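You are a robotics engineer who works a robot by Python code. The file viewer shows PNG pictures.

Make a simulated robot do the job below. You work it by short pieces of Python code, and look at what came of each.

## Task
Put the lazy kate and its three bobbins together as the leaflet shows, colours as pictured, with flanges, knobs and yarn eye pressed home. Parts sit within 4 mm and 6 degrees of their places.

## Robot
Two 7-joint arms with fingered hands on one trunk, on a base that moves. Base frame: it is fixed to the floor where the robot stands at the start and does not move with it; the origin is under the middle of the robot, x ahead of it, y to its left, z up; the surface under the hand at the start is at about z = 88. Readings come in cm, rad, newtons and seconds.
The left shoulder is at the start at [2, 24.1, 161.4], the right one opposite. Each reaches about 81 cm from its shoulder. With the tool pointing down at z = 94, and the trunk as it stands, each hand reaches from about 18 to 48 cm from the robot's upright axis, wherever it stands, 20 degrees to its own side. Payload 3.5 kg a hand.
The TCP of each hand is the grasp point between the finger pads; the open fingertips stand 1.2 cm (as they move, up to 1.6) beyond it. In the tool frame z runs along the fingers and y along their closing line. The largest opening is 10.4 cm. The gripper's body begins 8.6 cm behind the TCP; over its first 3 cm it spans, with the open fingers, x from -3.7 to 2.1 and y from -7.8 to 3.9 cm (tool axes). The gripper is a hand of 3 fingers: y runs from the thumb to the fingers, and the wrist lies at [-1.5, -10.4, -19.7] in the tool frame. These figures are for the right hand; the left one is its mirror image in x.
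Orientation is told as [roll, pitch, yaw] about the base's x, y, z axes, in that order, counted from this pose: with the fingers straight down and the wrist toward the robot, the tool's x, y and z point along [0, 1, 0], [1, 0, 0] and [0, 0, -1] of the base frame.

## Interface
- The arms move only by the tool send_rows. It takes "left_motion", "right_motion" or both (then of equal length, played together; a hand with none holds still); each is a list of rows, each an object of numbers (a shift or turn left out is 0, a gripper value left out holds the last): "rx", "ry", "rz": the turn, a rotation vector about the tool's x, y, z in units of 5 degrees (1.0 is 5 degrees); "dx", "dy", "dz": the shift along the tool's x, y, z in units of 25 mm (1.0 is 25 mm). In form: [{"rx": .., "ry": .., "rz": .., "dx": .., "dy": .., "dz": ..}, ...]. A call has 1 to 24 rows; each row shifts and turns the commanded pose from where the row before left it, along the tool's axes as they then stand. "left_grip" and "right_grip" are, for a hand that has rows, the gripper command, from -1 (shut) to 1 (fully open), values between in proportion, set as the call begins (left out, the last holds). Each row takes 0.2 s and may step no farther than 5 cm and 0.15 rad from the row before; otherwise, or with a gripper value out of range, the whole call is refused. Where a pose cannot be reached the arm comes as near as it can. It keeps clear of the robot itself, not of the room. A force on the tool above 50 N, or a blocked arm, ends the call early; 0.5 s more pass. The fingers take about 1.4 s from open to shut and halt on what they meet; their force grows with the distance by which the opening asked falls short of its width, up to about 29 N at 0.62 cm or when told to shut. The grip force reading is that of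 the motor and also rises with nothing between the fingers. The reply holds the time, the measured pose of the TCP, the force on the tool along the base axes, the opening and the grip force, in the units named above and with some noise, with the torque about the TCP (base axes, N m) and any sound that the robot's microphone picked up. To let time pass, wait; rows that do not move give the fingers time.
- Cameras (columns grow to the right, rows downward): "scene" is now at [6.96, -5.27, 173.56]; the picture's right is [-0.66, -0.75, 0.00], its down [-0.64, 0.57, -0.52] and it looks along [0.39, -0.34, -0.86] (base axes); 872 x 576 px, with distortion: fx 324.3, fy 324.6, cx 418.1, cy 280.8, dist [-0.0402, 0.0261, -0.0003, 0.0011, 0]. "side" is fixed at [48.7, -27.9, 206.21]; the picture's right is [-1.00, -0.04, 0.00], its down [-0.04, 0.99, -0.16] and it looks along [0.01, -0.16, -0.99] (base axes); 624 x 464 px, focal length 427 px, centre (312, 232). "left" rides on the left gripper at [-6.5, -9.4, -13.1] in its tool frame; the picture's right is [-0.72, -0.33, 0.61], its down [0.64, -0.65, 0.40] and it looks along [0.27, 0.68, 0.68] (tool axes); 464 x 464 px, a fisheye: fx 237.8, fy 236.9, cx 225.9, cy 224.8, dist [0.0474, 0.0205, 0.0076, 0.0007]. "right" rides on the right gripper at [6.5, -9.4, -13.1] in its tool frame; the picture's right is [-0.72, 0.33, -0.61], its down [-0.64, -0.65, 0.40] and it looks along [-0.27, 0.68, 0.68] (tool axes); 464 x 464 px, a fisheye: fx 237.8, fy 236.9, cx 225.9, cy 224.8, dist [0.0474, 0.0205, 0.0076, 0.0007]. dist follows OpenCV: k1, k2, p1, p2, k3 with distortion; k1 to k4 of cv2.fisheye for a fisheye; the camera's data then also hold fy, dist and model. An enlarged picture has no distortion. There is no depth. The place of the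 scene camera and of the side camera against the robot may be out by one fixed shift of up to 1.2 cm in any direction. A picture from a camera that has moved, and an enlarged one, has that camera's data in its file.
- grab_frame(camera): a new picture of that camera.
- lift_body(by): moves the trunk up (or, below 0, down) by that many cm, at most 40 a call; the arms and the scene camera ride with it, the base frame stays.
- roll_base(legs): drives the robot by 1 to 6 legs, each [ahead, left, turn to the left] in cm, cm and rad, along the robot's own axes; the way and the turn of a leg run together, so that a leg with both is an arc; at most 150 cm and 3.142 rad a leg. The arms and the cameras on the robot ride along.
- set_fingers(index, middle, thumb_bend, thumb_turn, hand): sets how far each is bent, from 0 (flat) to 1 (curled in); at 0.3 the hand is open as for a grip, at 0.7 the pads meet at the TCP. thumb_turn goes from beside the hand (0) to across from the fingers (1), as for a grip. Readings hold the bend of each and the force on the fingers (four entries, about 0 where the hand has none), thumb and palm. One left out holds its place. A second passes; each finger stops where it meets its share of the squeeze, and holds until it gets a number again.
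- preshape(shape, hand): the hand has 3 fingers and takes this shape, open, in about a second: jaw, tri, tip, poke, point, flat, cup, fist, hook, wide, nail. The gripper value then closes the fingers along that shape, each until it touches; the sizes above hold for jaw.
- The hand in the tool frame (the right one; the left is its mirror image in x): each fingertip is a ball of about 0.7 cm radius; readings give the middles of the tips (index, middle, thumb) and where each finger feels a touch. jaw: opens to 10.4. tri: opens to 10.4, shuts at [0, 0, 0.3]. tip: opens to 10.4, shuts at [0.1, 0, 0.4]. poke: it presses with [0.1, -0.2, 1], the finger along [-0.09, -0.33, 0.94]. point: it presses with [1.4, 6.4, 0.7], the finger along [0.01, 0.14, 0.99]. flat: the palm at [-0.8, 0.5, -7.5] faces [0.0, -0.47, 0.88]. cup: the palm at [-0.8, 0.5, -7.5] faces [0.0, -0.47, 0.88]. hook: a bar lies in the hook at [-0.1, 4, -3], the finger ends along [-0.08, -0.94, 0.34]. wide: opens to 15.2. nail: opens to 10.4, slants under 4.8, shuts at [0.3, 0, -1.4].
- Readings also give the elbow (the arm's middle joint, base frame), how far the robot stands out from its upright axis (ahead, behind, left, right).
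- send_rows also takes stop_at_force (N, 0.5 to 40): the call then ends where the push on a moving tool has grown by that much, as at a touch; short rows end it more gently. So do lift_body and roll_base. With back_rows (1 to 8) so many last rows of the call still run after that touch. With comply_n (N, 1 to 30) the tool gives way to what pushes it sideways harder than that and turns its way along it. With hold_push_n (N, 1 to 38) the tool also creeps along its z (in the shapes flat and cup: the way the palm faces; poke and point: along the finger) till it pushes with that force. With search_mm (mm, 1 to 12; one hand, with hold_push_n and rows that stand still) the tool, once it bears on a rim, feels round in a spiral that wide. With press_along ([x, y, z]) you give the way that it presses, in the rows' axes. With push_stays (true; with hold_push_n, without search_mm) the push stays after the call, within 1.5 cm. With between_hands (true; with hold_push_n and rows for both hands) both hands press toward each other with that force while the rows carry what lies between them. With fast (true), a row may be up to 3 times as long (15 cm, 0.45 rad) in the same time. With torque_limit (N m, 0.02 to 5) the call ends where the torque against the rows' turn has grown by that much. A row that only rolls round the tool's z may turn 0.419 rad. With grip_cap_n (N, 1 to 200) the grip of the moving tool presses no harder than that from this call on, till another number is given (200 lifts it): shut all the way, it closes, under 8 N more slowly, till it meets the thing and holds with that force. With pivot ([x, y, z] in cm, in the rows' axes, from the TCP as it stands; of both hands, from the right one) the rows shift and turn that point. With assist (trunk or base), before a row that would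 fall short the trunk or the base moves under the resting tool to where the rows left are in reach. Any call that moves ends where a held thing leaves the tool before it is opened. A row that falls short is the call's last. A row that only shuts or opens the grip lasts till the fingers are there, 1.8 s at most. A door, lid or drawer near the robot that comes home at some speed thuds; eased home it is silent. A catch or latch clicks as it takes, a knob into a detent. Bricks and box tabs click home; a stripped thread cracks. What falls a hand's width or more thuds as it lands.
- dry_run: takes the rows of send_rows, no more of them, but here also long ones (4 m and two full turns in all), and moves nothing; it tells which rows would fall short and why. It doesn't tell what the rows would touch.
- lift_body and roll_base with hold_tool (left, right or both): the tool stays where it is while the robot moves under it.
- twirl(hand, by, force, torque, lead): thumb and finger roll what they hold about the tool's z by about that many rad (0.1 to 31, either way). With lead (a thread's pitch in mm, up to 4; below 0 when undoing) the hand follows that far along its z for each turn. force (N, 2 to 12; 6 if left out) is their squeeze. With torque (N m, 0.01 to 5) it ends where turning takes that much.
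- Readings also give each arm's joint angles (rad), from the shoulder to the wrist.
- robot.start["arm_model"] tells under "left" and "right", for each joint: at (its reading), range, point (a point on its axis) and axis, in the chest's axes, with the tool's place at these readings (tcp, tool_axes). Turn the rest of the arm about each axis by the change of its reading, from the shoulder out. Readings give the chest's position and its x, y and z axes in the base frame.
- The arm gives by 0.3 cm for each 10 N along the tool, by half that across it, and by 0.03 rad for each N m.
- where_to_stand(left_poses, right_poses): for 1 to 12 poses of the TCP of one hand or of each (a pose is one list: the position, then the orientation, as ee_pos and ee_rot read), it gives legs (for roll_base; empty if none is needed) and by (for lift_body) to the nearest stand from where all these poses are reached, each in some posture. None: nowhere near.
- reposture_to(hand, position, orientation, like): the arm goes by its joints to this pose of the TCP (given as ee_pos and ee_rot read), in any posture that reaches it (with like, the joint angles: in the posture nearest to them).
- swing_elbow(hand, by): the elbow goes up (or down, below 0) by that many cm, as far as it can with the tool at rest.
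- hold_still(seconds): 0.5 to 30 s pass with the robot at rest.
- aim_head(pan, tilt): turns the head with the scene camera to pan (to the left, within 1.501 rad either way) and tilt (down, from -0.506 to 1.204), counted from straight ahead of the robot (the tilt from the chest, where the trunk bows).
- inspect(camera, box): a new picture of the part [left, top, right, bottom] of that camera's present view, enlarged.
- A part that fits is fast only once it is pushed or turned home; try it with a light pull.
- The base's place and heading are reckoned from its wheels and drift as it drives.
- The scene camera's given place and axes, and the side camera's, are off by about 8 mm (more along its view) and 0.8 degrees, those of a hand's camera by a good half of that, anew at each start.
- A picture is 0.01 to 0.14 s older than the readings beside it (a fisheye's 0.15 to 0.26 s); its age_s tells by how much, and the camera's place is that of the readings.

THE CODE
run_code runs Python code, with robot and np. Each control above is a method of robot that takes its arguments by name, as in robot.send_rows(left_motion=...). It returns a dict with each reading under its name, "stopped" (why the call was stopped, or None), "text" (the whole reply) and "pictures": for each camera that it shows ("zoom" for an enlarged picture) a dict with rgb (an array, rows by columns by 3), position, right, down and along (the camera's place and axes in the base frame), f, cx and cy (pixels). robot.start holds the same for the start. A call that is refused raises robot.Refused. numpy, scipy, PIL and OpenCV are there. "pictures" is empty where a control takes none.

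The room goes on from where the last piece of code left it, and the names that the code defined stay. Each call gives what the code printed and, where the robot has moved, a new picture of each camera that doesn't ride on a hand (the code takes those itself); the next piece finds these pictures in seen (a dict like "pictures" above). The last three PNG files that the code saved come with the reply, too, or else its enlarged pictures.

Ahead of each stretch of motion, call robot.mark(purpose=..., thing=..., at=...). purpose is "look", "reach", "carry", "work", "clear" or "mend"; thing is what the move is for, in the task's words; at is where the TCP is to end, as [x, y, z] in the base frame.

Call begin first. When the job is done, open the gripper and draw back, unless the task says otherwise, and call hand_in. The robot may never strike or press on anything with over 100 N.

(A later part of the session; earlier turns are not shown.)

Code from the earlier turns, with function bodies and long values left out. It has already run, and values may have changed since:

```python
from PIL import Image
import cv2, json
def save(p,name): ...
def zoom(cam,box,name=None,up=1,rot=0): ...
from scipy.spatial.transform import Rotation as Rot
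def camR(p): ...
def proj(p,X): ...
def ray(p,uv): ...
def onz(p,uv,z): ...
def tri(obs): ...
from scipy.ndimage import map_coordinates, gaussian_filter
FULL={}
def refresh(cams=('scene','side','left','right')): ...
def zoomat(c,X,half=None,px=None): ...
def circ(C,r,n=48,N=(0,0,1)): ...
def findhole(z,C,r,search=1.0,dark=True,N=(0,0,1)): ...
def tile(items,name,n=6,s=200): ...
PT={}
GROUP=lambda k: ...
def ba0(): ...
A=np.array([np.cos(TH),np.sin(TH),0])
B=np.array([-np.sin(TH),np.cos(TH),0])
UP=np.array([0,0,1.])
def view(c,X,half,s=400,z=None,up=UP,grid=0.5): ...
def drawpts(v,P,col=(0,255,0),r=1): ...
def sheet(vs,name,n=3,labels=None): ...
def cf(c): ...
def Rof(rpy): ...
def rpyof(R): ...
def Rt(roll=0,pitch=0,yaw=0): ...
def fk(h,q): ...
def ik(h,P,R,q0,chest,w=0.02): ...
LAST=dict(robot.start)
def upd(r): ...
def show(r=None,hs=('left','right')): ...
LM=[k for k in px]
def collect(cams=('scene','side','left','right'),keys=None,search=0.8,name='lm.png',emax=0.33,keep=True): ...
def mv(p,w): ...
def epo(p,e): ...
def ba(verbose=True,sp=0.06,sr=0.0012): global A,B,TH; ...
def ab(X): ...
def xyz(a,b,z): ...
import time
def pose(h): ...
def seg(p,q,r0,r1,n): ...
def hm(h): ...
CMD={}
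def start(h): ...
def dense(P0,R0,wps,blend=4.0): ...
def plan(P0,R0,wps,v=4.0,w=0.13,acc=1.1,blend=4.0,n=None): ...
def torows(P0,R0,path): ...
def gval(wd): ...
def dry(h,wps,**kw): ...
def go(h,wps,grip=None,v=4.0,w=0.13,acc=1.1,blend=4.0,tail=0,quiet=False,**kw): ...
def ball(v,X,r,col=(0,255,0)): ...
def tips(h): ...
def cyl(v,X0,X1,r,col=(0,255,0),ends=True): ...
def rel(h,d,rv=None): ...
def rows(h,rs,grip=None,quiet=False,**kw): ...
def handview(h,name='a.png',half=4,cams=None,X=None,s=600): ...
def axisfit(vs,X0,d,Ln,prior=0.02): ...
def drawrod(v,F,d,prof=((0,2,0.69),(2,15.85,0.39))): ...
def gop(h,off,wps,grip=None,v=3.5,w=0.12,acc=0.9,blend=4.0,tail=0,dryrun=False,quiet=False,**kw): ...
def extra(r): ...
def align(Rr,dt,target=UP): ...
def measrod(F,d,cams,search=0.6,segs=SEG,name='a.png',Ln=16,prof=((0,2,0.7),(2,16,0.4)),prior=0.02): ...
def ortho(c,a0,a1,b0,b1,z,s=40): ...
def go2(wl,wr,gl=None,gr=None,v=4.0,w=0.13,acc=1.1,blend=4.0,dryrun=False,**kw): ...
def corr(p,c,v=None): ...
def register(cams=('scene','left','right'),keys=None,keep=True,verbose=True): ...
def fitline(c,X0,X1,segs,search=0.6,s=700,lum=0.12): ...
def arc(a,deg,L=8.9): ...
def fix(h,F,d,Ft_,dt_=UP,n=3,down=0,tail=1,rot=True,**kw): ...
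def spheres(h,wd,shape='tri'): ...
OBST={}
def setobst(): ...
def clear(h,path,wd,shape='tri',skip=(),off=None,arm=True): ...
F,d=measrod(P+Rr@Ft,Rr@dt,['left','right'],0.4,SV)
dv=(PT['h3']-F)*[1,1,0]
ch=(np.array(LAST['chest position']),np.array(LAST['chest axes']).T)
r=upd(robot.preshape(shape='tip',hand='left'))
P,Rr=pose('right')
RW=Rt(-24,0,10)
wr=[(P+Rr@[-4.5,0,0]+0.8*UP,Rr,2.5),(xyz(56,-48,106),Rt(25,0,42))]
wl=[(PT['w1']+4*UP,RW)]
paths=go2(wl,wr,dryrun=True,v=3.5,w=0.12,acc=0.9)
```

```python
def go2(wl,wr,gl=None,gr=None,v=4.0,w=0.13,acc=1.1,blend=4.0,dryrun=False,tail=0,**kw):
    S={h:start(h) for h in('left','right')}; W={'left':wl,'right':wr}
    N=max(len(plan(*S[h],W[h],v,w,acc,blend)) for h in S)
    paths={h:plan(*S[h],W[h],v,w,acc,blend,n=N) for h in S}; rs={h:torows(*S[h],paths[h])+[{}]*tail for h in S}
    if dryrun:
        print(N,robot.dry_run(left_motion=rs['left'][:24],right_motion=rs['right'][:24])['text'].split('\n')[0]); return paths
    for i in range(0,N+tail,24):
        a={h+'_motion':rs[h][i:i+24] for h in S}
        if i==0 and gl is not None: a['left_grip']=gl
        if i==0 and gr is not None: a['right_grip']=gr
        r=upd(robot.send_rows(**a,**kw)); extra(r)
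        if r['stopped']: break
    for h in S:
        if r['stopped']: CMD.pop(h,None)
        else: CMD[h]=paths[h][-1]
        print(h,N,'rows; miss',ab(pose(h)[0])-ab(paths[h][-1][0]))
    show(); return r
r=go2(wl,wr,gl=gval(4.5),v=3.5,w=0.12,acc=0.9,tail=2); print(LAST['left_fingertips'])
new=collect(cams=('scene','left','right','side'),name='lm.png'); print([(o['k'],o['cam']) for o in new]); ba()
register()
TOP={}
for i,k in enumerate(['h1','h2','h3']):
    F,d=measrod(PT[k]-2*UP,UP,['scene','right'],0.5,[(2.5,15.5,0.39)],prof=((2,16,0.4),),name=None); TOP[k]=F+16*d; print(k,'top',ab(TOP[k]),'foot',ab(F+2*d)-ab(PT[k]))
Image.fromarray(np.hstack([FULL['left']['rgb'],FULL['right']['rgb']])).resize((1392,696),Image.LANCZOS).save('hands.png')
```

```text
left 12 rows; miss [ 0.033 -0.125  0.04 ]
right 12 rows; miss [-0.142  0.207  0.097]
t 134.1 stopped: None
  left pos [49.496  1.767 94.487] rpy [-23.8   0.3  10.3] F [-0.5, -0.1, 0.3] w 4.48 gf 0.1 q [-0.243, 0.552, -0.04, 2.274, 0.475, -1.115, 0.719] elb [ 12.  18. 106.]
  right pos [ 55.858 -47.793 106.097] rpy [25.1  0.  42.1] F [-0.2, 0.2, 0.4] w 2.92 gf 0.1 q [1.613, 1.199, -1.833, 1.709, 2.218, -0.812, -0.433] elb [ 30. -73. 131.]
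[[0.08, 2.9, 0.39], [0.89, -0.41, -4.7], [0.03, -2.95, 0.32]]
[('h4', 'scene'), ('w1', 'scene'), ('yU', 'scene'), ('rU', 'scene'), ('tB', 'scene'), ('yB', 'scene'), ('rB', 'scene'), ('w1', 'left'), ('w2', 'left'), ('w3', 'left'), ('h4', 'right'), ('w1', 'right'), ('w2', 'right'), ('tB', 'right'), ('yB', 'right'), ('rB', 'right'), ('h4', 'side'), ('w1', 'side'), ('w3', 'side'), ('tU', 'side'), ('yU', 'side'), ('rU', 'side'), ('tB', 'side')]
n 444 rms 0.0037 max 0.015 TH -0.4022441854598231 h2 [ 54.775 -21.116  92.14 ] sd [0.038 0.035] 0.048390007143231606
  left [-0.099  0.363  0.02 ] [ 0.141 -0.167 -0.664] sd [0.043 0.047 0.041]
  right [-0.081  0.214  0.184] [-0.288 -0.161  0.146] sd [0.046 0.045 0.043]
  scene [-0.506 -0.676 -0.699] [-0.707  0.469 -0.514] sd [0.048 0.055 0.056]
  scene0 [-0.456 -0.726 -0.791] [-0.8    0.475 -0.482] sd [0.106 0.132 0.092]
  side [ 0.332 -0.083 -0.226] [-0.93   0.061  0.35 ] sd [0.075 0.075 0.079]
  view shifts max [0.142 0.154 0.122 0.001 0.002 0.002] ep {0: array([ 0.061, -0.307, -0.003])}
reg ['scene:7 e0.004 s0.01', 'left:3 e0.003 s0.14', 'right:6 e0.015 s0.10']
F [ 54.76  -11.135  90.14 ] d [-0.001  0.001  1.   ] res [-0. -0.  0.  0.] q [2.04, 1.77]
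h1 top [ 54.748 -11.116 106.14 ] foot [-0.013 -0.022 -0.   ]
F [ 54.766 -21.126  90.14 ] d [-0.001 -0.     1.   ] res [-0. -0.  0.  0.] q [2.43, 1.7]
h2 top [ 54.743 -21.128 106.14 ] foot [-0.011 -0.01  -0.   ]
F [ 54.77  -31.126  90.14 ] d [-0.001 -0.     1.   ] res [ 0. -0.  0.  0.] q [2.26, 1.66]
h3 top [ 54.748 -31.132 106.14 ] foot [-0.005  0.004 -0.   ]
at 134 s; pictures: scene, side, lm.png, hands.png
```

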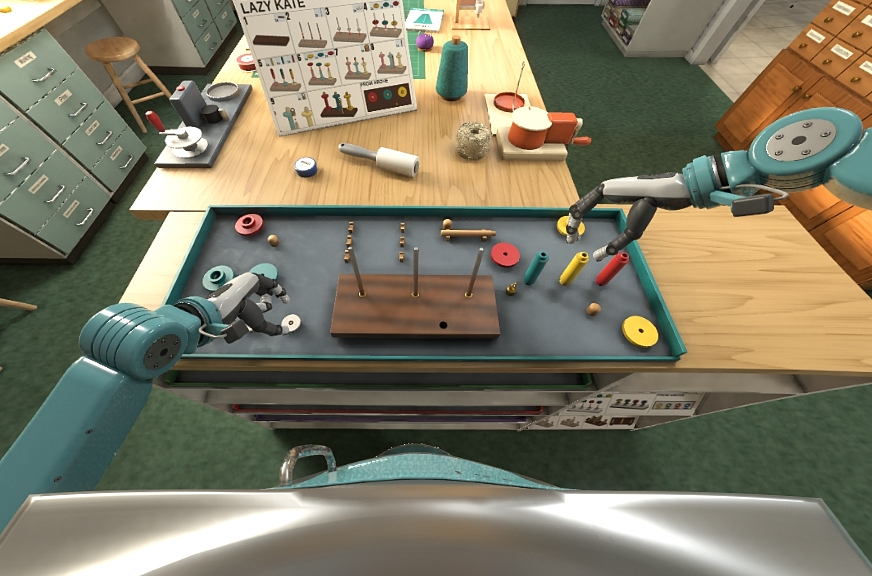

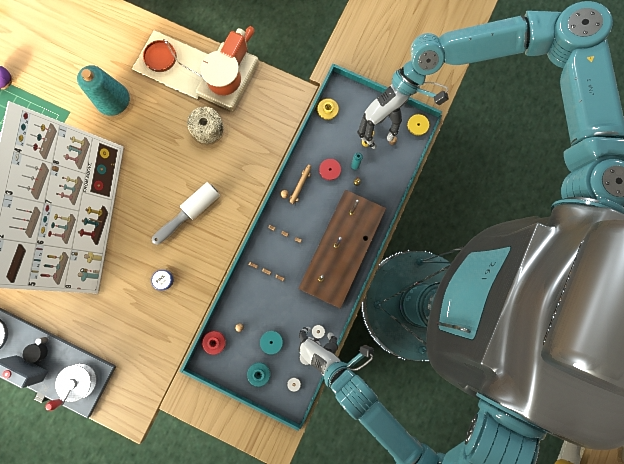

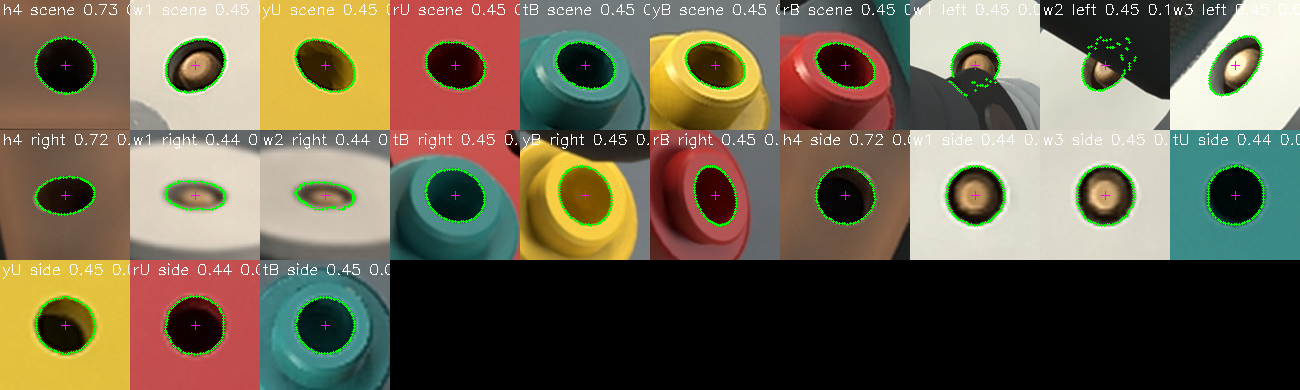

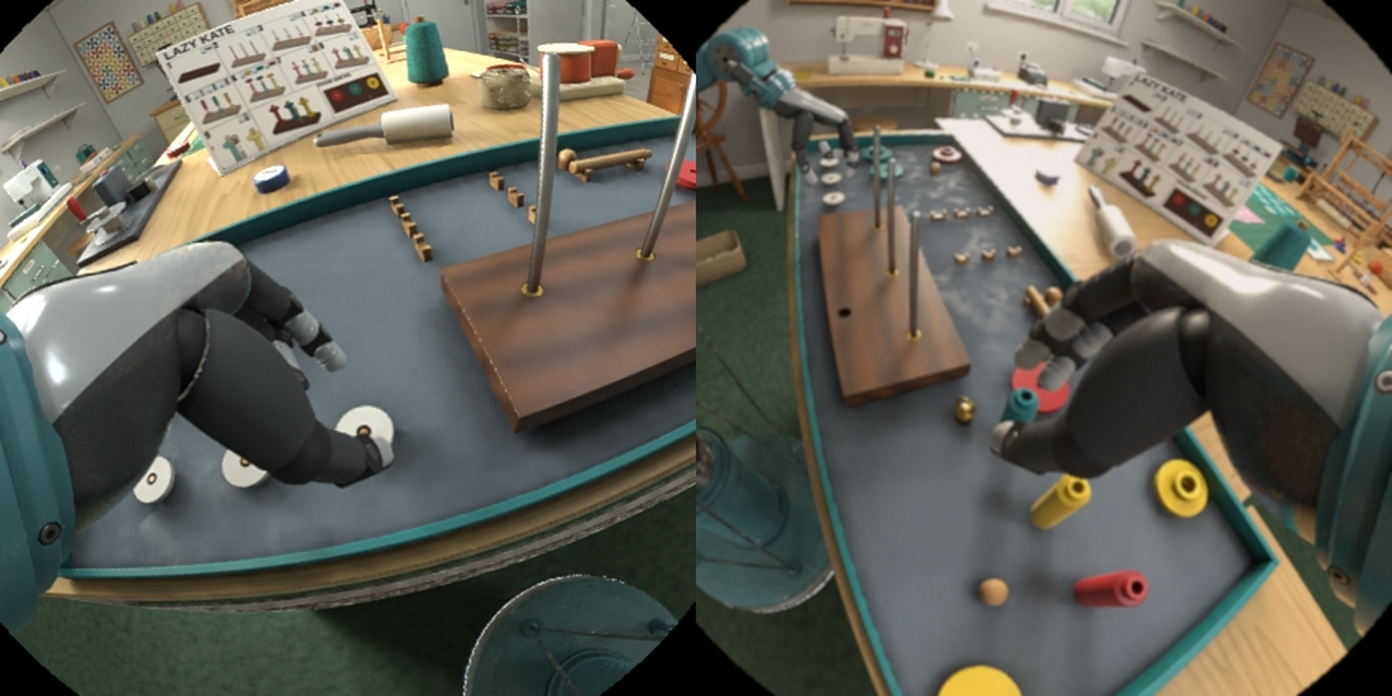

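```python
from scipy.optimize import minimize
# solids: (s_low,s_high,r_out) steps below the reference point, hole radius at the top, extra circles
SOL={'washer':dict(st=[(-0.5,0,1.7)],hole=0.45),
 'lower':dict(st=[(-1.0,0,1.5),(-1.7,-1.0,3.0)],hole=0.97,hid=[(-2.7,-1.7,2.0)]),
 'upper':dict(st=[(-0.7,0,3.0)],hole=0.45,hid=[(-1.65,-0.7,1.4)]),
 'barrel':dict(st=[(-0.9,0,0.74),(-8.25,-0.9,1.2),(-9.45,-8.25,0.88)],hole=0.45)}
def edges(sol,C,n,cam,occ=None,ds=0.12):
    e1=np.cross(n,cam-C); e1/=np.linalg.norm(e1); e2=np.cross(e1,n); X=[];T=[]
    for s0,s1,r in sol['st']:
        t=np.linspace(0,2*np.pi,max(24,int(2*np.pi*r/ds)),endpoint=False); rad=np.outer(np.cos(t),e1)+np.outer(np.sin(t),e2); tg=np.cross(n,rad)
        for s in (s0,s1):
            if (s,r) in sol.get('skip',()): continue
            X.append(C+s*n+r*rad); T.append(tg)
        ss=np.arange(s0+0.08,s1-0.05,ds*0.7); rho=np.linalg.norm((cam-C)-((cam-C)@n)*n)
        if rho>r*1.05 and len(ss):
            for sg in(-1,1):
                X.append(C+np.outer(ss,n)+r*(sg*np.sqrt(1-(r/rho)**2)*e1+r/rho*e2)); T.append(np.tile(n,(len(ss),1)))
    if sol.get('hole'):
        t=np.linspace(0,2*np.pi,40,endpoint=False); rad=np.outer(np.cos(t),e1)+np.outer(np.sin(t),e2); X.append(C+sol['hole']*rad); T.append(np.cross(n,rad))
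    X=np.vstack(X);T=np.vstack(T); D=cam-X; D/=np.linalg.norm(D,axis=1)[:,None]; vis=np.ones(len(X),bool)
    for t in np.r_[np.arange(0.05,1,0.06),np.arange(1,9,0.15)]:
        Y=X+t*D-C; s=Y@n; r=np.linalg.norm(Y-np.outer(s,n),axis=1)
        for s0,s1,ro in sol['st']+sol.get('hid',[]): vis&=~((s>s0+0.01)&(s<s1-0.01)&(r<ro-0.02))
    if occ is not None:
        Lc=np.linalg.norm(cam-X,axis=1)
        for o in occ:
            if np.linalg.norm(o[:3]-cam)<o[3]+1.5: continue
            t=np.clip(((o[:3]-X)*D).sum(1),0,Lc); vis&=np.linalg.norm(X+t[:,None]*D-o[:3],axis=1)>o[3]
    return X[vis],T[vis]
def occluders():
    out=[]
    for h in('left','right'):
        P,Rr=pose(h); tp=np.array(LAST[h+'_fingertips']); sh='tri' if LAST[h+'_shape'] in('tri','jaw') else 'tip'
        S=spheres(h,max(tp[0,1]-tp[2,1]-1.5,0),sh); S[14:,1]+=(tp[0,1]+tp[2,1])/2
        out.append(np.c_[P+S[:,:3]@Rr.T,S[:,3]*1.05])
        ch=(np.array(LAST['chest position']),np.array(LAST['chest axes']).T); pts=fk(h,LAST[h+'_joint angles'])[2]@ch[1].T+ch[0]
        out.append([[*(pts[5]+(pts[3]-pts[5])*t),4.3] for t in np.linspace(0.1,1,12)]); out.append([[*(pts[1]+(pts[3]-pts[1])*t),5] for t in np.linspace(0.1,1,10)])
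    return np.vstack(out)
def fitsol(kind,C,n=UP,cams=('scene','left','right','side'),search=0.4,tilt=True,name='a.png',half=None,s=520,fresh=False,verbose=True,tsd=0.15):
    sol=SOL[kind] if isinstance(kind,str) else kind; C=np.array(C,float); n=np.array(n,float)
    if fresh: refresh(cams)
    lo=min(q[0] for q in sol['st']); half=half or max(max(q[2] for q in sol['st']),-lo/2)+search+0.9; occ=occluders(); vs=[]
    for c in cams:
        v=view(c,C+n*lo/2,half,s)
        if v is None: continue
        if len(edges(sol,C,n,v['position'],occ)[0])<25: continue
        lg=np.log(v['rgb'].astype(float)+30); m=lg.mean(2,keepdims=True); im=np.concatenate([1.5*(lg-m),m],2); ok=cv2.erode((v['rgb'].sum(2)>0).astype(np.uint8),np.ones((11,11),np.uint8))
        v['J']=[]
        for sg in(0.07,0.03,0.014):
            g=gaussian_filter(im,(sg*v['scale'],sg*v['scale'],0)); gy,gx=np.gradient(g,axis=(0,1)); k=(sg*v['scale'])**2*ok
            v['J'].append([(gx*gx).sum(2)*k,(gx*gy).sum(2)*k,(gy*gy).sum(2)*k])
        vs.append(v)
    e1=np.cross(n,[0.3,0.9,0.31]);e1/=np.linalg.norm(e1);e2=np.cross(n,e1)
    def prep(C,n):
        for v in vs:
            X,T=edges(sol,C,n,v['position'],occ); t=proj(v,X+0.01*T)-proj(v,X); t/=np.linalg.norm(t,axis=1)[:,None]+1e-12; v['X']=X-C; v['nn']=np.c_[t[:,1],-t[:,0]]
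    def sc(v,uv,l):
        J=[map_coordinates(j,[uv[...,1],uv[...,0]],order=1,mode='constant') for j in v['J'][l]]; nx,ny=v['nn'].T
        return ((np.maximum(J[0]*nx*nx+2*J[1]*nx*ny+J[2]*ny*ny,0)+1e-5)**0.3).sum(-1)
    prep(C,n)
    t=np.arange(-search,search+1e-6,max(0.07,search/7)); Gd=np.stack(np.meshgrid(t,t,t),-1).reshape(-1,3); tot=0
    for v in vs: tot=tot+sc(v,proj(v,C+v['X'])[None]+(proj(v,C+Gd)-proj(v,C))[:,None],0)
    C=C+Gd[tot.argmax()]
    for l in(0,1,2):
        prep(C,n); N=sum(len(v['X']) for v in vs)
        def f(x):
            Rm=Rot.from_rotvec((x[3]*e1+x[4]*e2)/3).as_matrix() if tilt else np.eye(3)
            return -sum(sc(v,proj(v,C+x[:3]+v['X']@Rm.T),l) for v in vs)/N+(1e-3*(x[3]**2+x[4]**2)/9/tsd**2 if tilt else 0)
        k=5 if tilt else 3; st=[0.12,0.05,0.02][l]
        o=minimize(f,np.zeros(k),method='Nelder-Mead',options=dict(initial_simplex=np.vstack([np.zeros(k),st*np.eye(k)]),xatol=0.002,fatol=1e-5,maxfev=500))
        C=C+o.x[:3]
        if tilt: n=Rot.from_rotvec((o.x[3]*e1+o.x[4]*e2)/3).apply(n)
    prep(C,n)
    for v in vs: drawpts(v,C+v['X'])
    if name: sheet(vs,name,2 if len(vs)==4 else len(vs))
    if verbose: print(kind if isinstance(kind,str) else '', 'C',ab(C),'tilt deg',np.degrees([n@A,n@B]).round(1),'score',round(-o.fun,3),[(v['cam'],len(v['X'])) for v in vs])
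    return C,n,vs
t0=time.time(); allv=[]
for kind,X in [('washer',PT['w1']),('lower',xyz(73.2,16.25,91.85)),('lower',xyz(58.9,18.55,91.85)),('lower',xyz(73.4,-55.8,91.85))]:
    C,n,vs=fitsol(kind,X,tilt=False,name=None,s=400); allv+=(vs+[None]*3)[:3]
    if kind=='lower': PT[{16:'rL',18:'tL',-55:'yL'}[int(ab(X)[1])]]=C
sheet(allv,'a.png',3); print(time.time()-t0)
```

```text
washer C [49.457  1.889 90.466] tilt deg [0. 0.] score 0.312 [('scene', 152), ('left', 81), ('right', 187), ('side', 193)]
lower C [73.298 16.271 91.79 ] tilt deg [0. 0.] score 0.26 [('scene', 435), ('right', 408), ('side', 434)]
lower C [58.974 18.513 91.748] tilt deg [0. 0.] score 0.2 [('scene', 178), ('right', 370), ('side', 434)]
lower C [ 73.483 -56.053  91.789] tilt deg [0. 0.] score 0.307 [('scene', 201), ('side', 435)]
22.618391513824463
at 134 s; pictures: a.png
```

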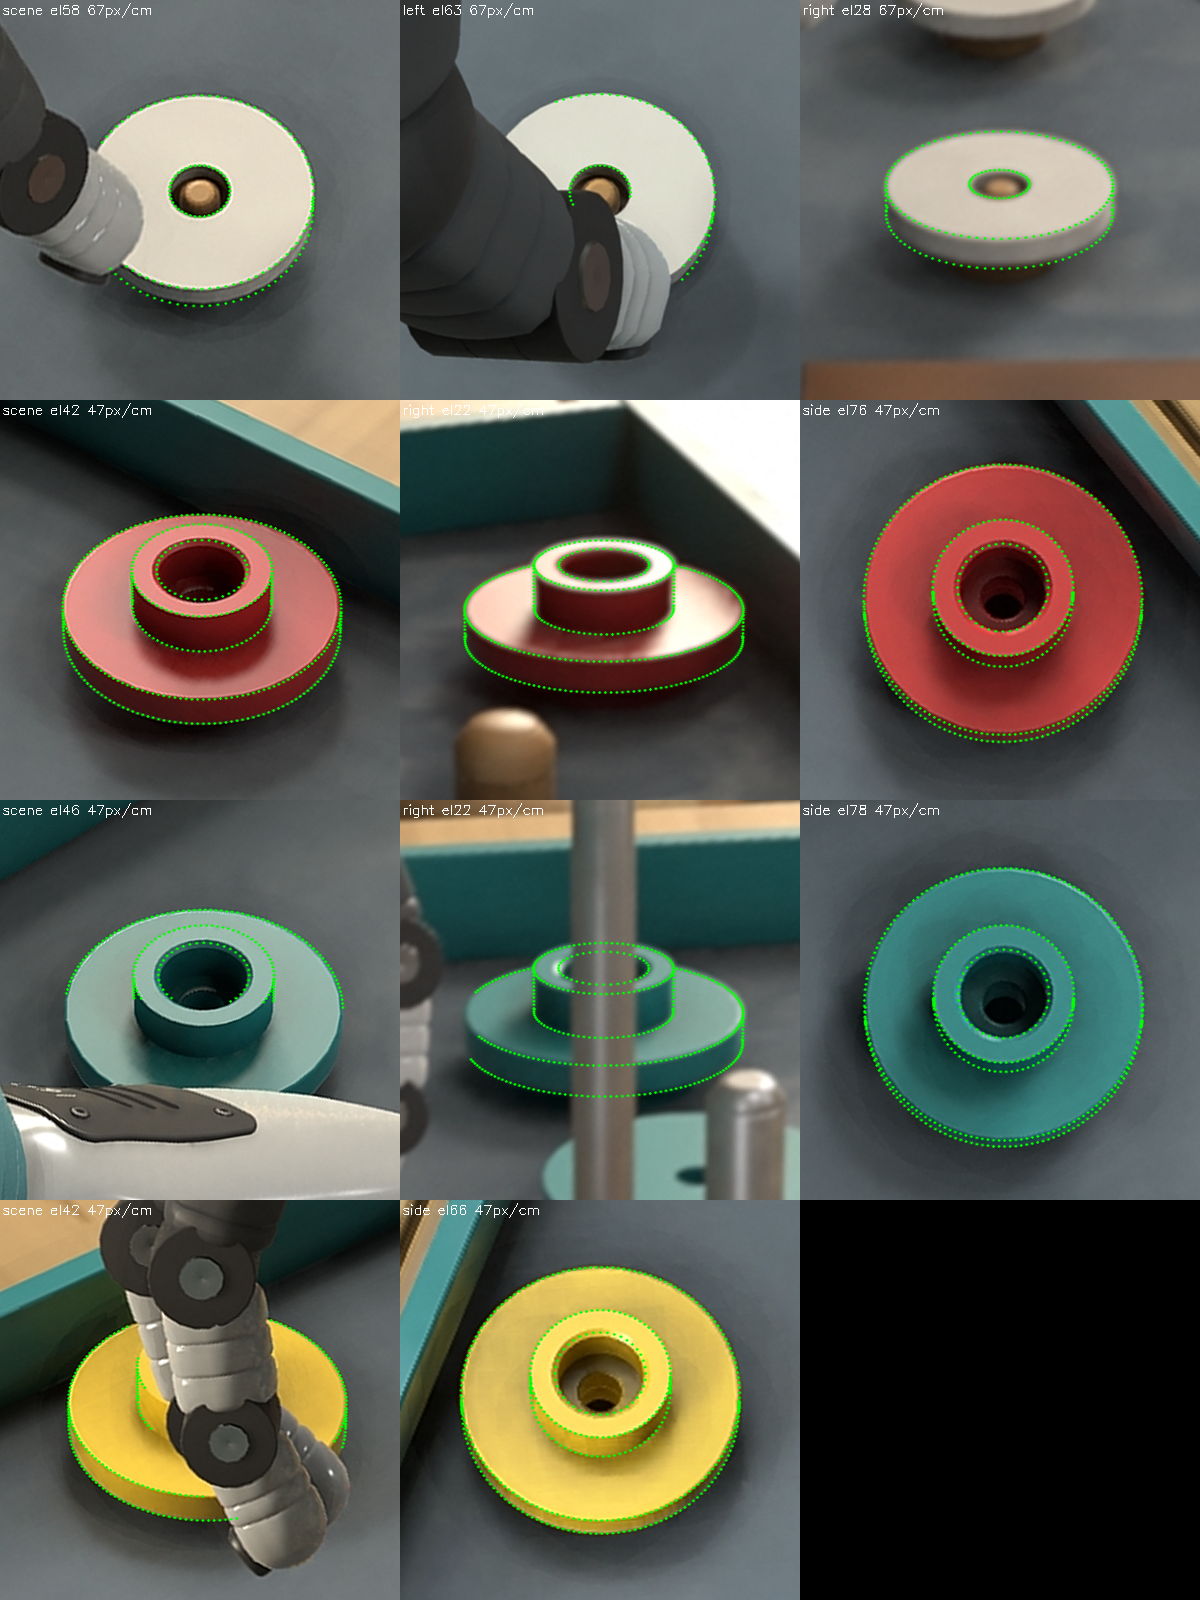

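```python
GW=np.array([0.05,0,0.36])
W=PT['w1']-0.25*UP
r=gop('left',GW,[(W,RW)],v=1.5,acc=0.5,tail=2)
print([ab(t) for t in tips('left')[[0,2]]],ab(W))
P,Rr=pose('left'); err=W-(P+Rr@GW); print('err',err)
r=rows('left',[rel('left',err*(np.abs(err)>0.1))]+[{}]*6,grip=-1,grip_cap_n=5); print(r.get('left_touch'))
vs=handview('left',half=3.5,cams=['left','scene','right'],X=W,s=460)
```

```text
8 rows; miss [ 0.08  -0.22  -0.025] [0.24 0.3  0.31]
t 135.8 stopped: None
  left pos [49.529  1.771 90.516] rpy [-23.8   0.3  10.3] F [0.4, 0.5, -0.1] w 4.48 gf 0.0 q [-0.267, 0.518, -0.079, 2.157, 0.443, -0.986, 0.67] elb [ 11.  18. 106.]
   tips [[0.08, 2.9, 0.39], [0.89, -0.41, -4.7], [0.03, -2.95, 0.32]] ff [0.1, 0.0, 0.0, 0.0, 0.4, 0.0] touch [None, None, [0.56, -3.28, 1.17]]
[array([52.395,  2.207, 90.11 ]), array([46.644,  1.142, 90.229])] [49.467  1.892 90.192]
err [0.014 0.233 0.025]
t 137.7 stopped: None
  left pos [49.379  2.022 90.476] rpy [-23.8   0.3  10.3] F [-1.0, -0.5, 0.4] w 2.8 gf 5.2 q [-0.274, 0.525, -0.072, 2.159, 0.452, -0.981, 0.668] elb [ 11.  18. 106.]
   tips [[-0.01, 2.09, 0.37], [0.96, -0.29, -5.39], [-0.03, -2.09, 0.3]] ff [4.0, 0.0, 0.0, 0.0, 4.5, 0.1] tq [0.0, 0.0, -0.05]
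[[-0.08, 1.61, 0.39], None, [0.14, -1.69, 0.49]]
at 138 s; pictures: scene, side, a.png
```

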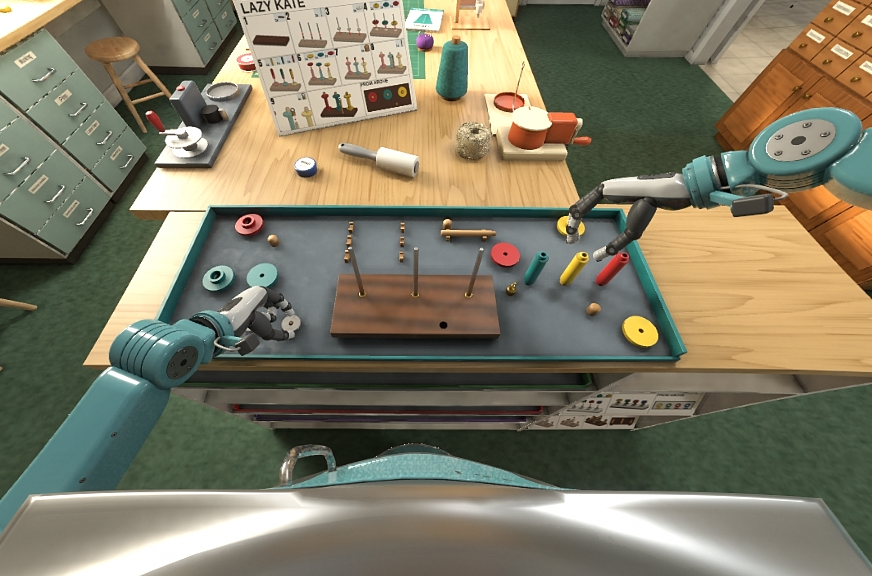

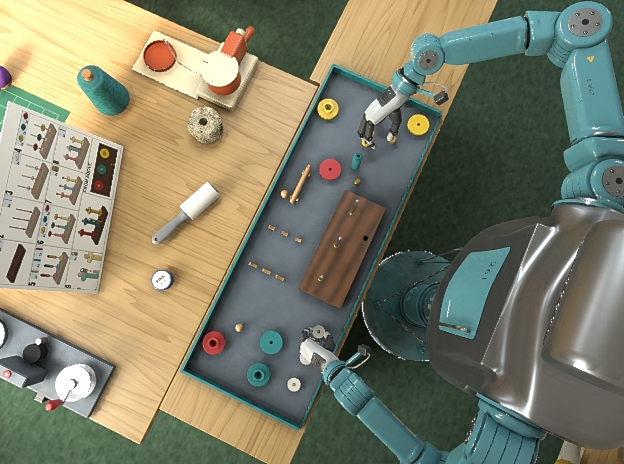

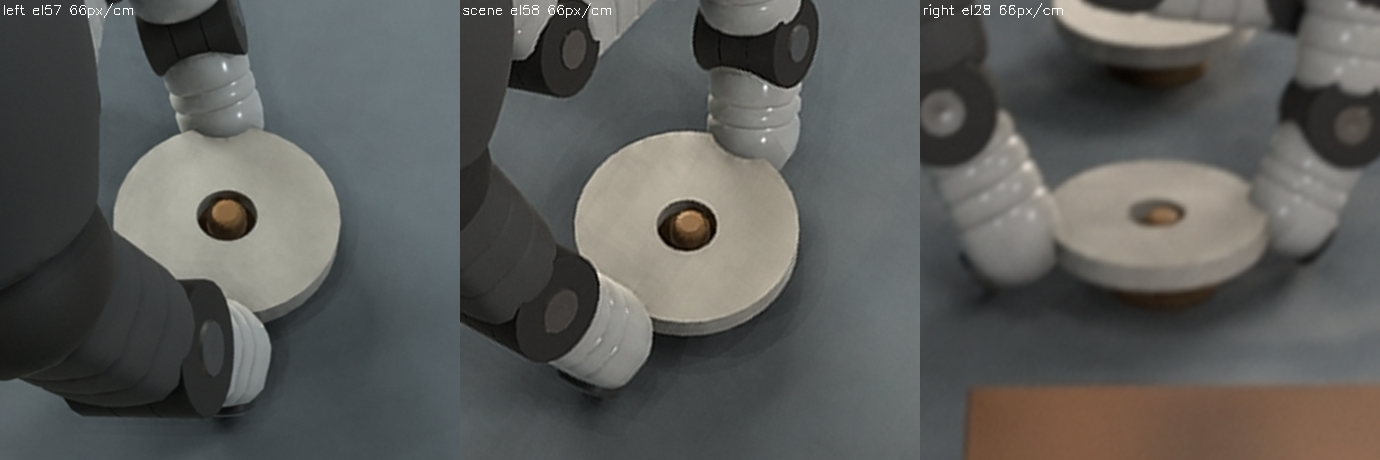

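```python
LM.remove('w1')
def inhand(h,C,n):
    P,Rr=pose(h); return Rr.T@(C-P),Rr.T@n
register(); C,n,_=fitsol('washer',PT['w1'],cams=('scene','left','right'),search=0.2,name=None); Ct,nt=inhand('left',C,n); print(Ct,nt)
robot.mark(purpose='carry',thing='first washer',at=list(PT['h1']+1*UP))
Rf=align(RW,nt)
wp=[(C+3*UP,pose('left')[1],2),(xyz(51,-3,106),Rf,5),(TOP['h1']+3.0*UP,Rf,2.5),(TOP['h1']+1.0*UP,Rf)]
path=gop('left',Ct,wp,dryrun=True,v=3.2,acc=0.7); clear('left',path[:-2],2.8,'tip')
r=gop('left',Ct,wp,v=3.2,acc=0.7,tail=3)
register(); P,Rr=pose('left')
C,n,vs=fitsol('washer',P+Rr@Ct,Rr@nt,search=0.3); print('off',ab(C)-ab(TOP['h1']),inhand('left',C,n))
```

```text
reg ['scene:7 e0.005 s0.02', 'right:4 e0.004 s0.11']
washer C [49.376  1.872 90.47 ] tilt deg [-0.3  0.3] score 0.229 [('scene', 152), ('left', 109), ('right', 141)]
[-0.132 -0.03   0.065] [-0.399 -0.011 -0.917]
13 rows every row is in reach
clearance {'floor': (0.73, 0, 28), 'rod1': (1.88, 10, 28)}
16 rows; miss [-0.102 -0.016  0.17 ] [-0.23  0.12 -0.09]
t 141.0 stopped: None
  left pos [ 54.651 -10.982 107.316] rpy [-23.8   0.7   9.9] F [-0.2, -0.4, -0.5] w 2.77 gf 5.2 q [0.398, 0.312, -0.44, 2.34, 0.293, -1.751, 0.998] elb [ 28.  11. 105.]
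   tips [[-0.01, 2.09, 0.37], [1.0, -0.25, -5.59], [-0.03, -2.09, 0.3]] ff [4.0, 0.1, 0.0, 0.1, 4.0, 0.0] touch [[-0.13, 1.57, 0.38], None, [0.08, -1.51, 0.27]]
reg ['scene:8 e0.004 s0.00', 'left:5 e0.009 s0.22', 'right:5 e0.004 s0.12']
washer C [ 54.621 -11.252 107.216] tilt deg [ 0.3 -0.2] score 0.244 [('scene', 69), ('left', 108), ('right', 143), ('side', 153)]
off [-0.127 -0.136  1.076] (array([-0.198, -0.074,  0.198]), array([-0.407, -0.008, -0.913]))
at 141 s; pictures: scene, side, a.png
```

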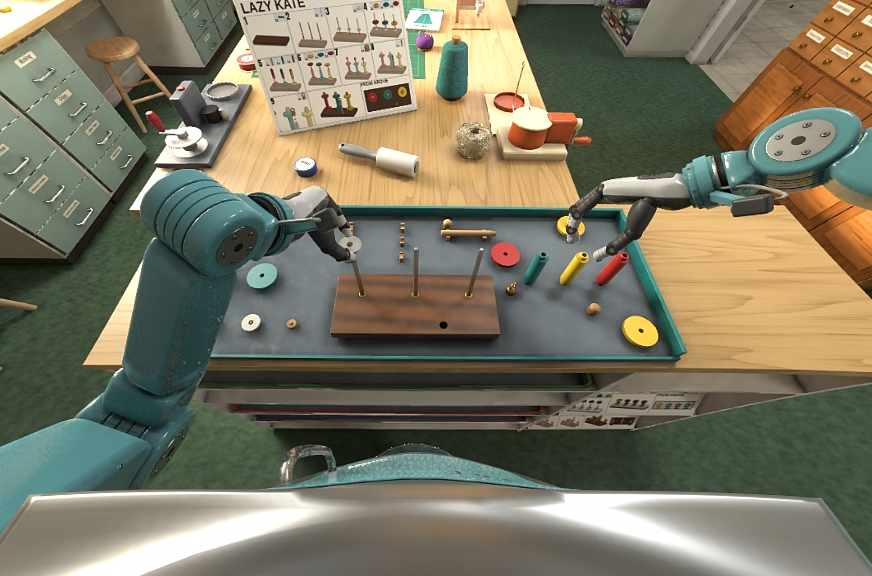

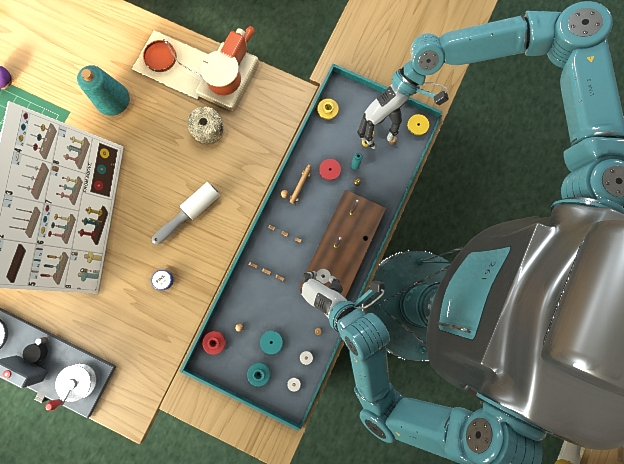

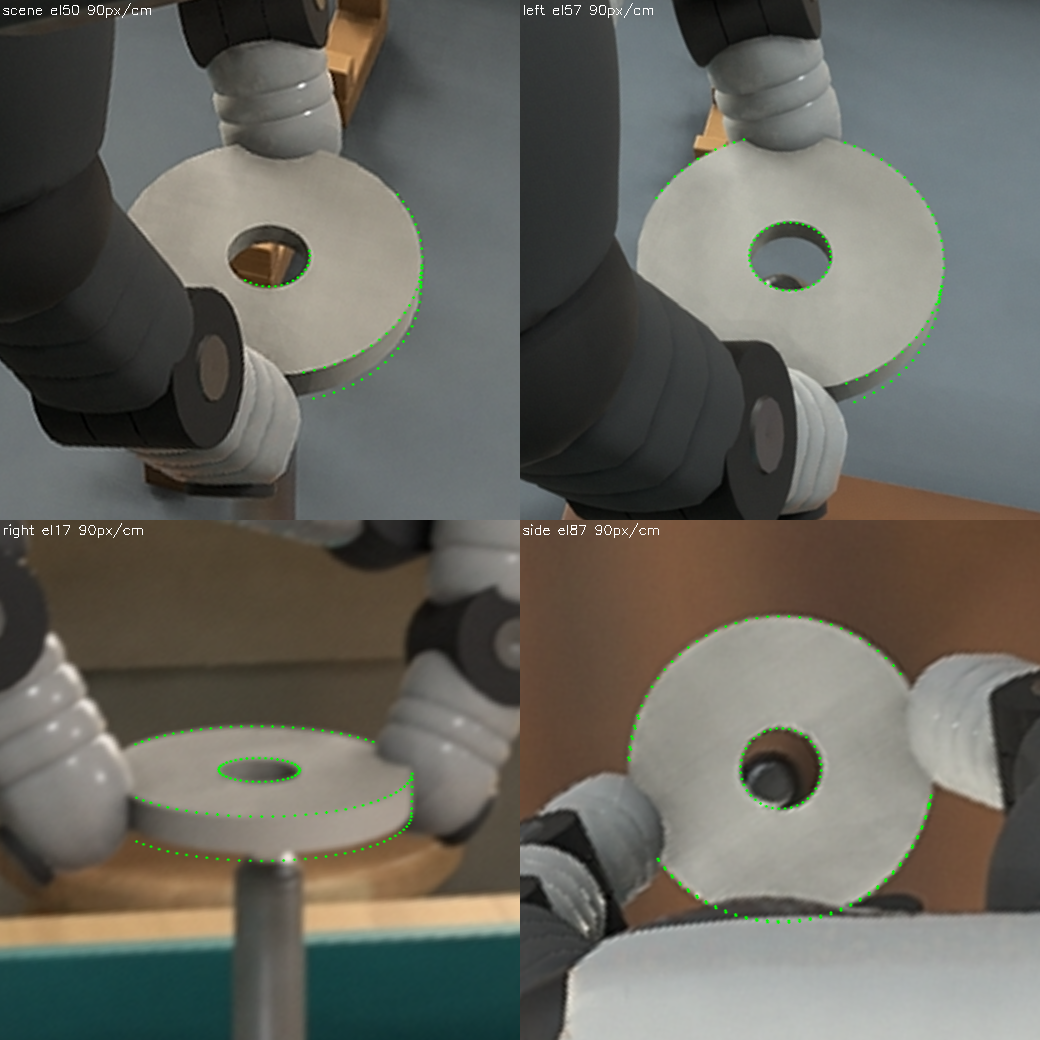

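```python
SOL['washer']['st']=[(-0.4,0,1.7)]
def thread(h,C,top,first,total,stop=2.5,step=1.0,check=True):
    dv=(top-C)*[1,1,0]; rs=[rel(h,dv-0.1*UP),{}]+[rel(h,-x*UP) for x in first]
    left=total-0.1-sum(first); k=int(np.ceil(left/step)) if left>0.01 else 0
    rs+=[rel(h,-left/k*UP)]*k if k else []
    return rows(h,rs,stop_at_force=stop)
robot.mark(purpose='work',thing='first washer',at=list(PT['h1']+1.3*UP))
r=thread('left',C,TOP['h1'],[0.35,0.3,0.3,0.4],ab(C)[2]-93.4,stop=3); print(r.get('left_touch'))
vs=handview('left',half=4,cams=['left','scene','right'],s=460)
```

```text
t 147.5 stopped: None
  left pos [ 54.809 -10.817  93.426] rpy [-23.8   0.7   9.9] F [0.0, 0.2, -0.7] w 2.77 gf 5.2 q [0.129, 0.37, -0.501, 2.093, 0.15, -1.244, 0.969] elb [ 21.  12. 103.]
   tips [[-0.01, 2.09, 0.37], [1.0, -0.25, -5.59], [-0.03, -2.09, 0.3]] ff [4.0, 0.0, 0.0, 0.0, 4.2, 0.0] tq [-0.02, 0.0, 0.0]
[[-0.09, 1.61, 0.39], None, [0.07, -1.53, 0.38]]
at 148 s; pictures: scene, side, a.png
```

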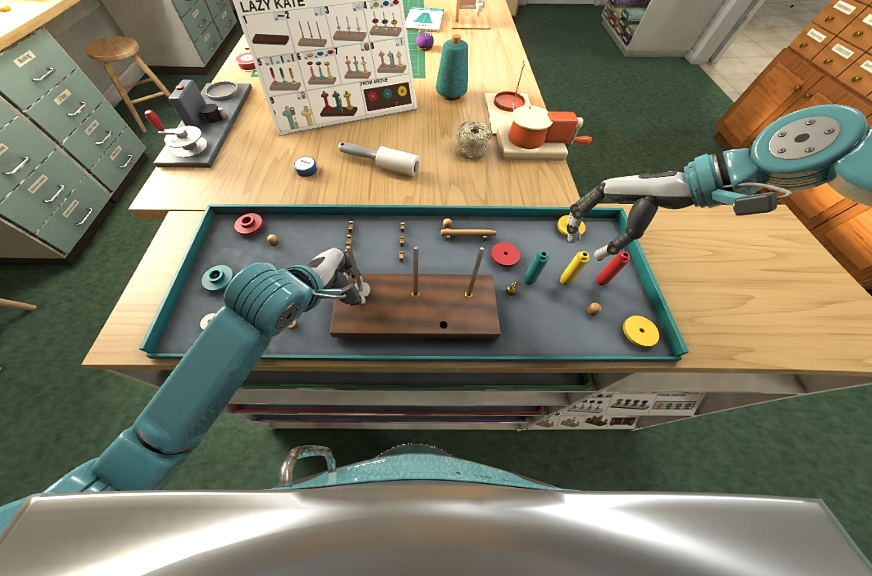

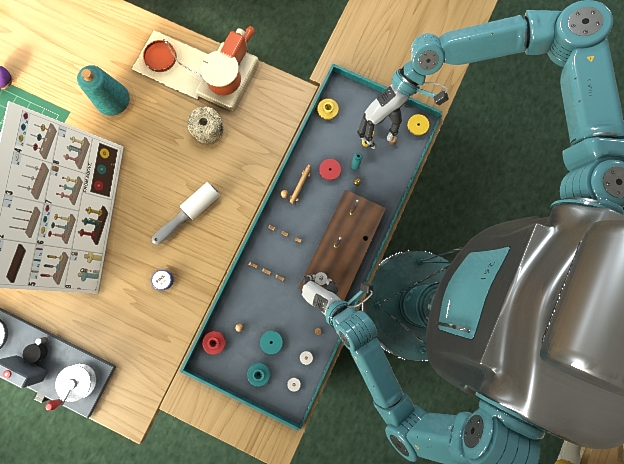

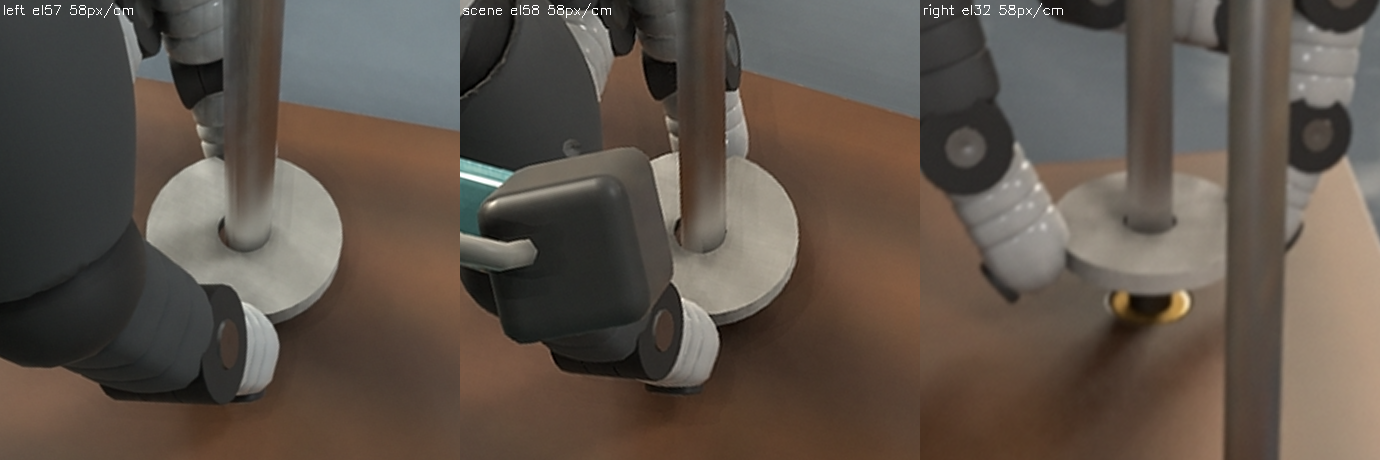

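```python
import inspect as _ins
print(OBST); print(LM if 'LM' in globals() else None)
print({k:np.round(ab(v),2) for k,v in PT.items()})
print(SOL)
```

```text
{'tB': (np.float64(59.45922676739682), np.float64(-44.14096445203957), 89.1, 98.6, 1.2), 'yB': (np.float64(59.45962149697511), np.float64(-51.64126758995954), 89.1, 98.6, 1.2), 'rB': (np.float64(59.4599131514352), np.float64(-59.144546788717506), 89.1, 98.6, 1.2), 'eye': (57.0, -40.1, 89.1, 92.6, 0.9), 'rod1': (54.77, -11.11, 92, 106.15, 0.4), 'rod2': (54.775, -21.116, 92, 106.15, 0.4), 'rod3': (54.775, -31.125, 92, 106.15, 0.4)}
['h4', 'w2', 'w3', 'tU', 'yU', 'rU', 'tB', 'yB', 'rB']
{'h1': array([ 54.77, -11.11,  92.14]), 'h2': array([ 54.77, -21.12,  92.14]), 'h3': array([ 54.77, -31.13,  92.14]), 'h4': array([ 48.47, -26.13,  92.14]), 'w1': array([49.47,  1.89, 90.44]), 'w2': array([49.47,  9.4 , 90.44]), 'w3': array([49.47, 16.91, 90.44]), 'tU': array([59.58,  9.75, 90.78]), 'yU': array([ 48.1 , -62.73,  90.78]), 'rU': array([ 65.42, -39.98,  90.78]), 'tB': array([ 59.46, -44.14,  98.66]), 'yB': array([ 59.46, -51.65,  98.66]), 'rB': array([ 59.46, -59.15,  98.66]), 'rL': array([73.3 , 16.27, 91.79]), 'tL': array([58.97, 18.51, 91.75]), 'yL': array([ 73.48, -56.05,  91.79]), 'k1': array([68.78, 10.13, 90.55]), 'k2': array([ 73.86, -27.76,  90.55]), 'k3': array([ 52.74, -54.87,  90.55]), 'eye': array([ 56.7 , -39.66,  90.55])}
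{'washer': {'st': [(-0.4, 0, 1.7)], 'hole': 0.45}, 'lower': {'st': [(-1.0, 0, 1.5), (-1.7, -1.0, 3.0)], 'hole': 0.97, 'hid': [(-2.7, -1.7, 2.0)]}, 'upper': {'st': [(-0.7, 0, 3.0)], 'hole': 0.45, 'hid': [(-1.65, -0.7, 1.4)]}, 'barrel': {'st': [(-0.9, 0, 0.74), (-8.25, -0.9, 1.2), (-9.45, -8.25, 0.88)], 'hole': 0.45}}
at 148 s; pictures: none, as the robot has not moved
```

```python
refresh()
from PIL import Image
for c in ['scene','side']:
    Image.fromarray(CAM[c]['rgb'] if 'CAM' in globals() else seen[c]['rgb']).save(c+'.png')
show()
```

```text
t 147.5 stopped: None
  left pos [ 54.809 -10.817  93.426] rpy [-23.8   0.7   9.9] F [0.0, 0.2, -0.7] w 2.77 gf 5.2 q [0.129, 0.37, -0.501, 2.093, 0.15, -1.244, 0.969] elb [ 21.  12. 103.]
  right pos [ 55.903 -47.746 106.106] rpy [25.   0.  42.1] F [0.3, 0.1, 1.4] w 2.92 gf 0.0 q [1.67, 1.197, -1.895, 1.716, 2.241, -0.799, -0.442] elb [ 30. -73. 131.]
at 148 s; pictures: scene.png, side.png
```

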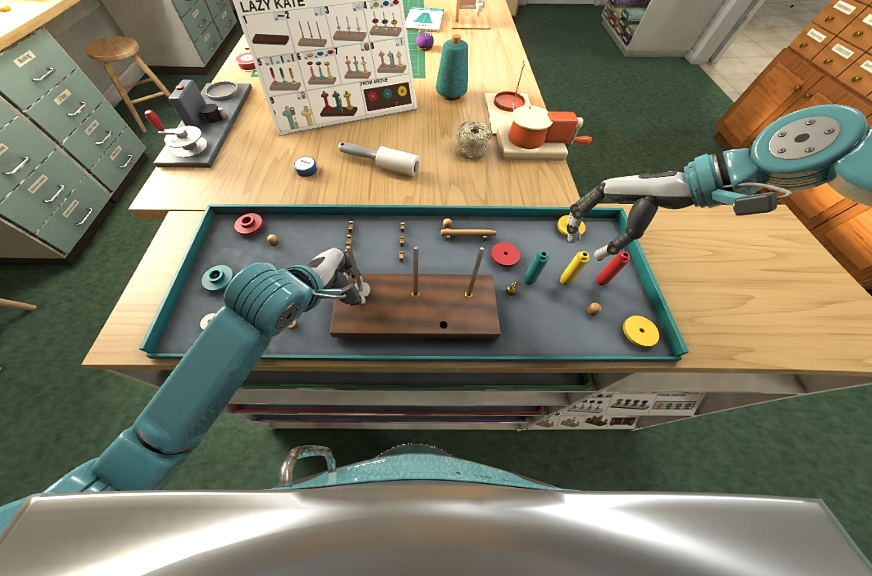

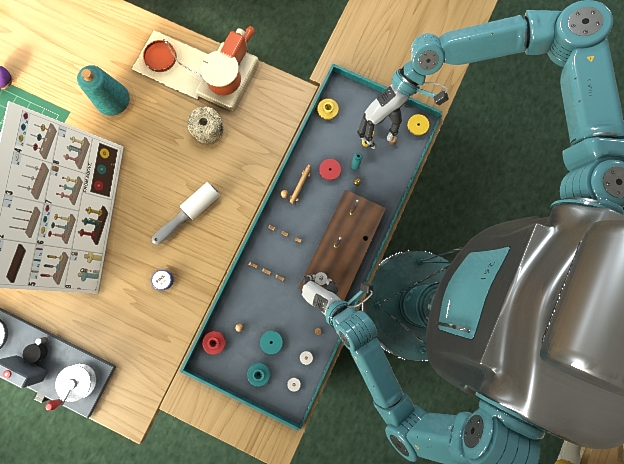

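```python
robot.mark(purpose='clear',thing='first washer',at=list(pose('left')[0]))
rows('left',[{},{}],grip=gval(4.5),quiet=True)
LM.remove('w2')
W=PT['w2'].copy(); W[2]=90.25
zt=RW[:,2]
P,Rr=pose('left')
robot.mark(purpose='reach',thing='second washer',at=list(W))
wps=[(P+Rr@GW-3.5*zt,RW,2.5),(W-5*zt,RW,3.0),(W,RW,0)]
path=gop('left',GW,wps,dryrun=True); clear('left',path,4.5,'tip')
```

```text
12 rows every row is in reach
clearance {'board': (0.74, 0, 28), 'floor': (0.97, 11, 28), 'rod1': (1.79, 0, 28)}
at 149 s; pictures: scene, side
```

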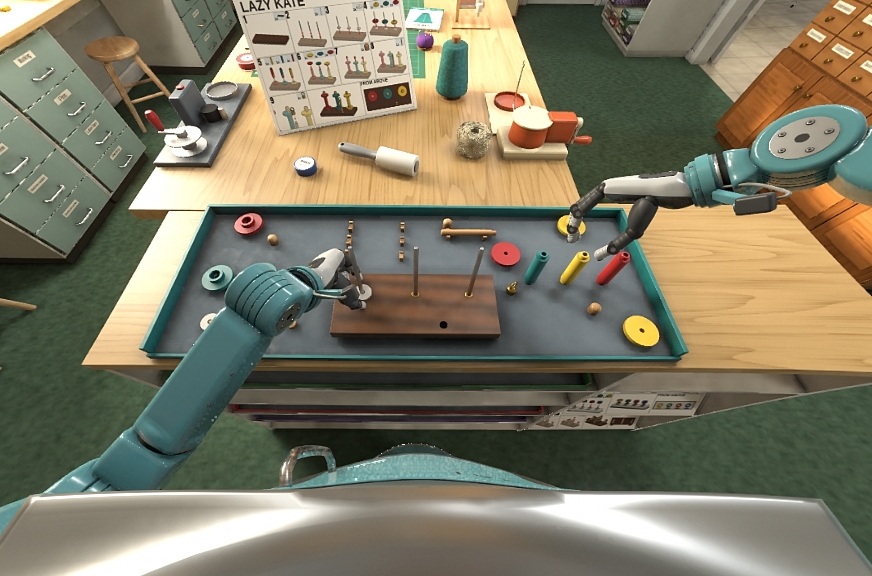

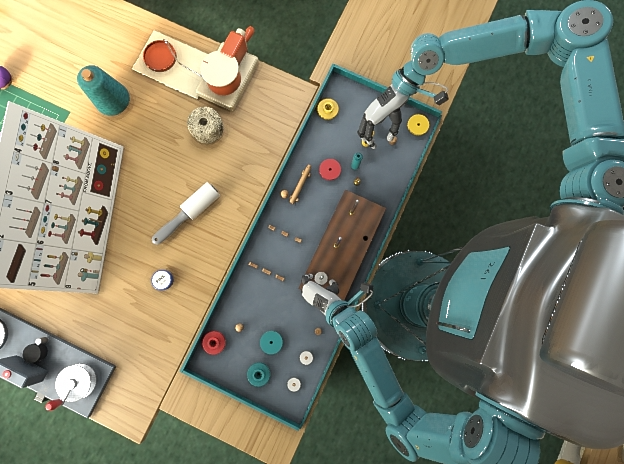

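```python
gop('left',GW,wps,tail=2)
refresh(('scene','left','right'))
vs=[view(c,W,4,520) for c in ('left','scene')]+[view('right',PT['h1'],4,520)]
sheet(vs,'a.png',3)
```

```text
14 rows; miss [-0.157 -0.204  0.191] [ 0.1  -0.32 -0.09]
t 151.9 stopped: None
  left pos [49.293  9.299 91.336] rpy [-23.8  -0.3   9.9] F [0.1, 0.0, 0.0] w 4.5 gf 0.2 q [-0.372, 0.848, 0.005, 2.091, 0.691, -0.757, 0.724] elb [ 11.  25. 113.]
   tips [[0.0, 2.93, 0.38], [0.93, -0.39, -4.8], [-0.02, -3.04, 0.26]] ff [0.0, 0.0, 0.0, 0.1, 0.0, 0.1] touch None
at 152 s; pictures: scene, side, a.png
```

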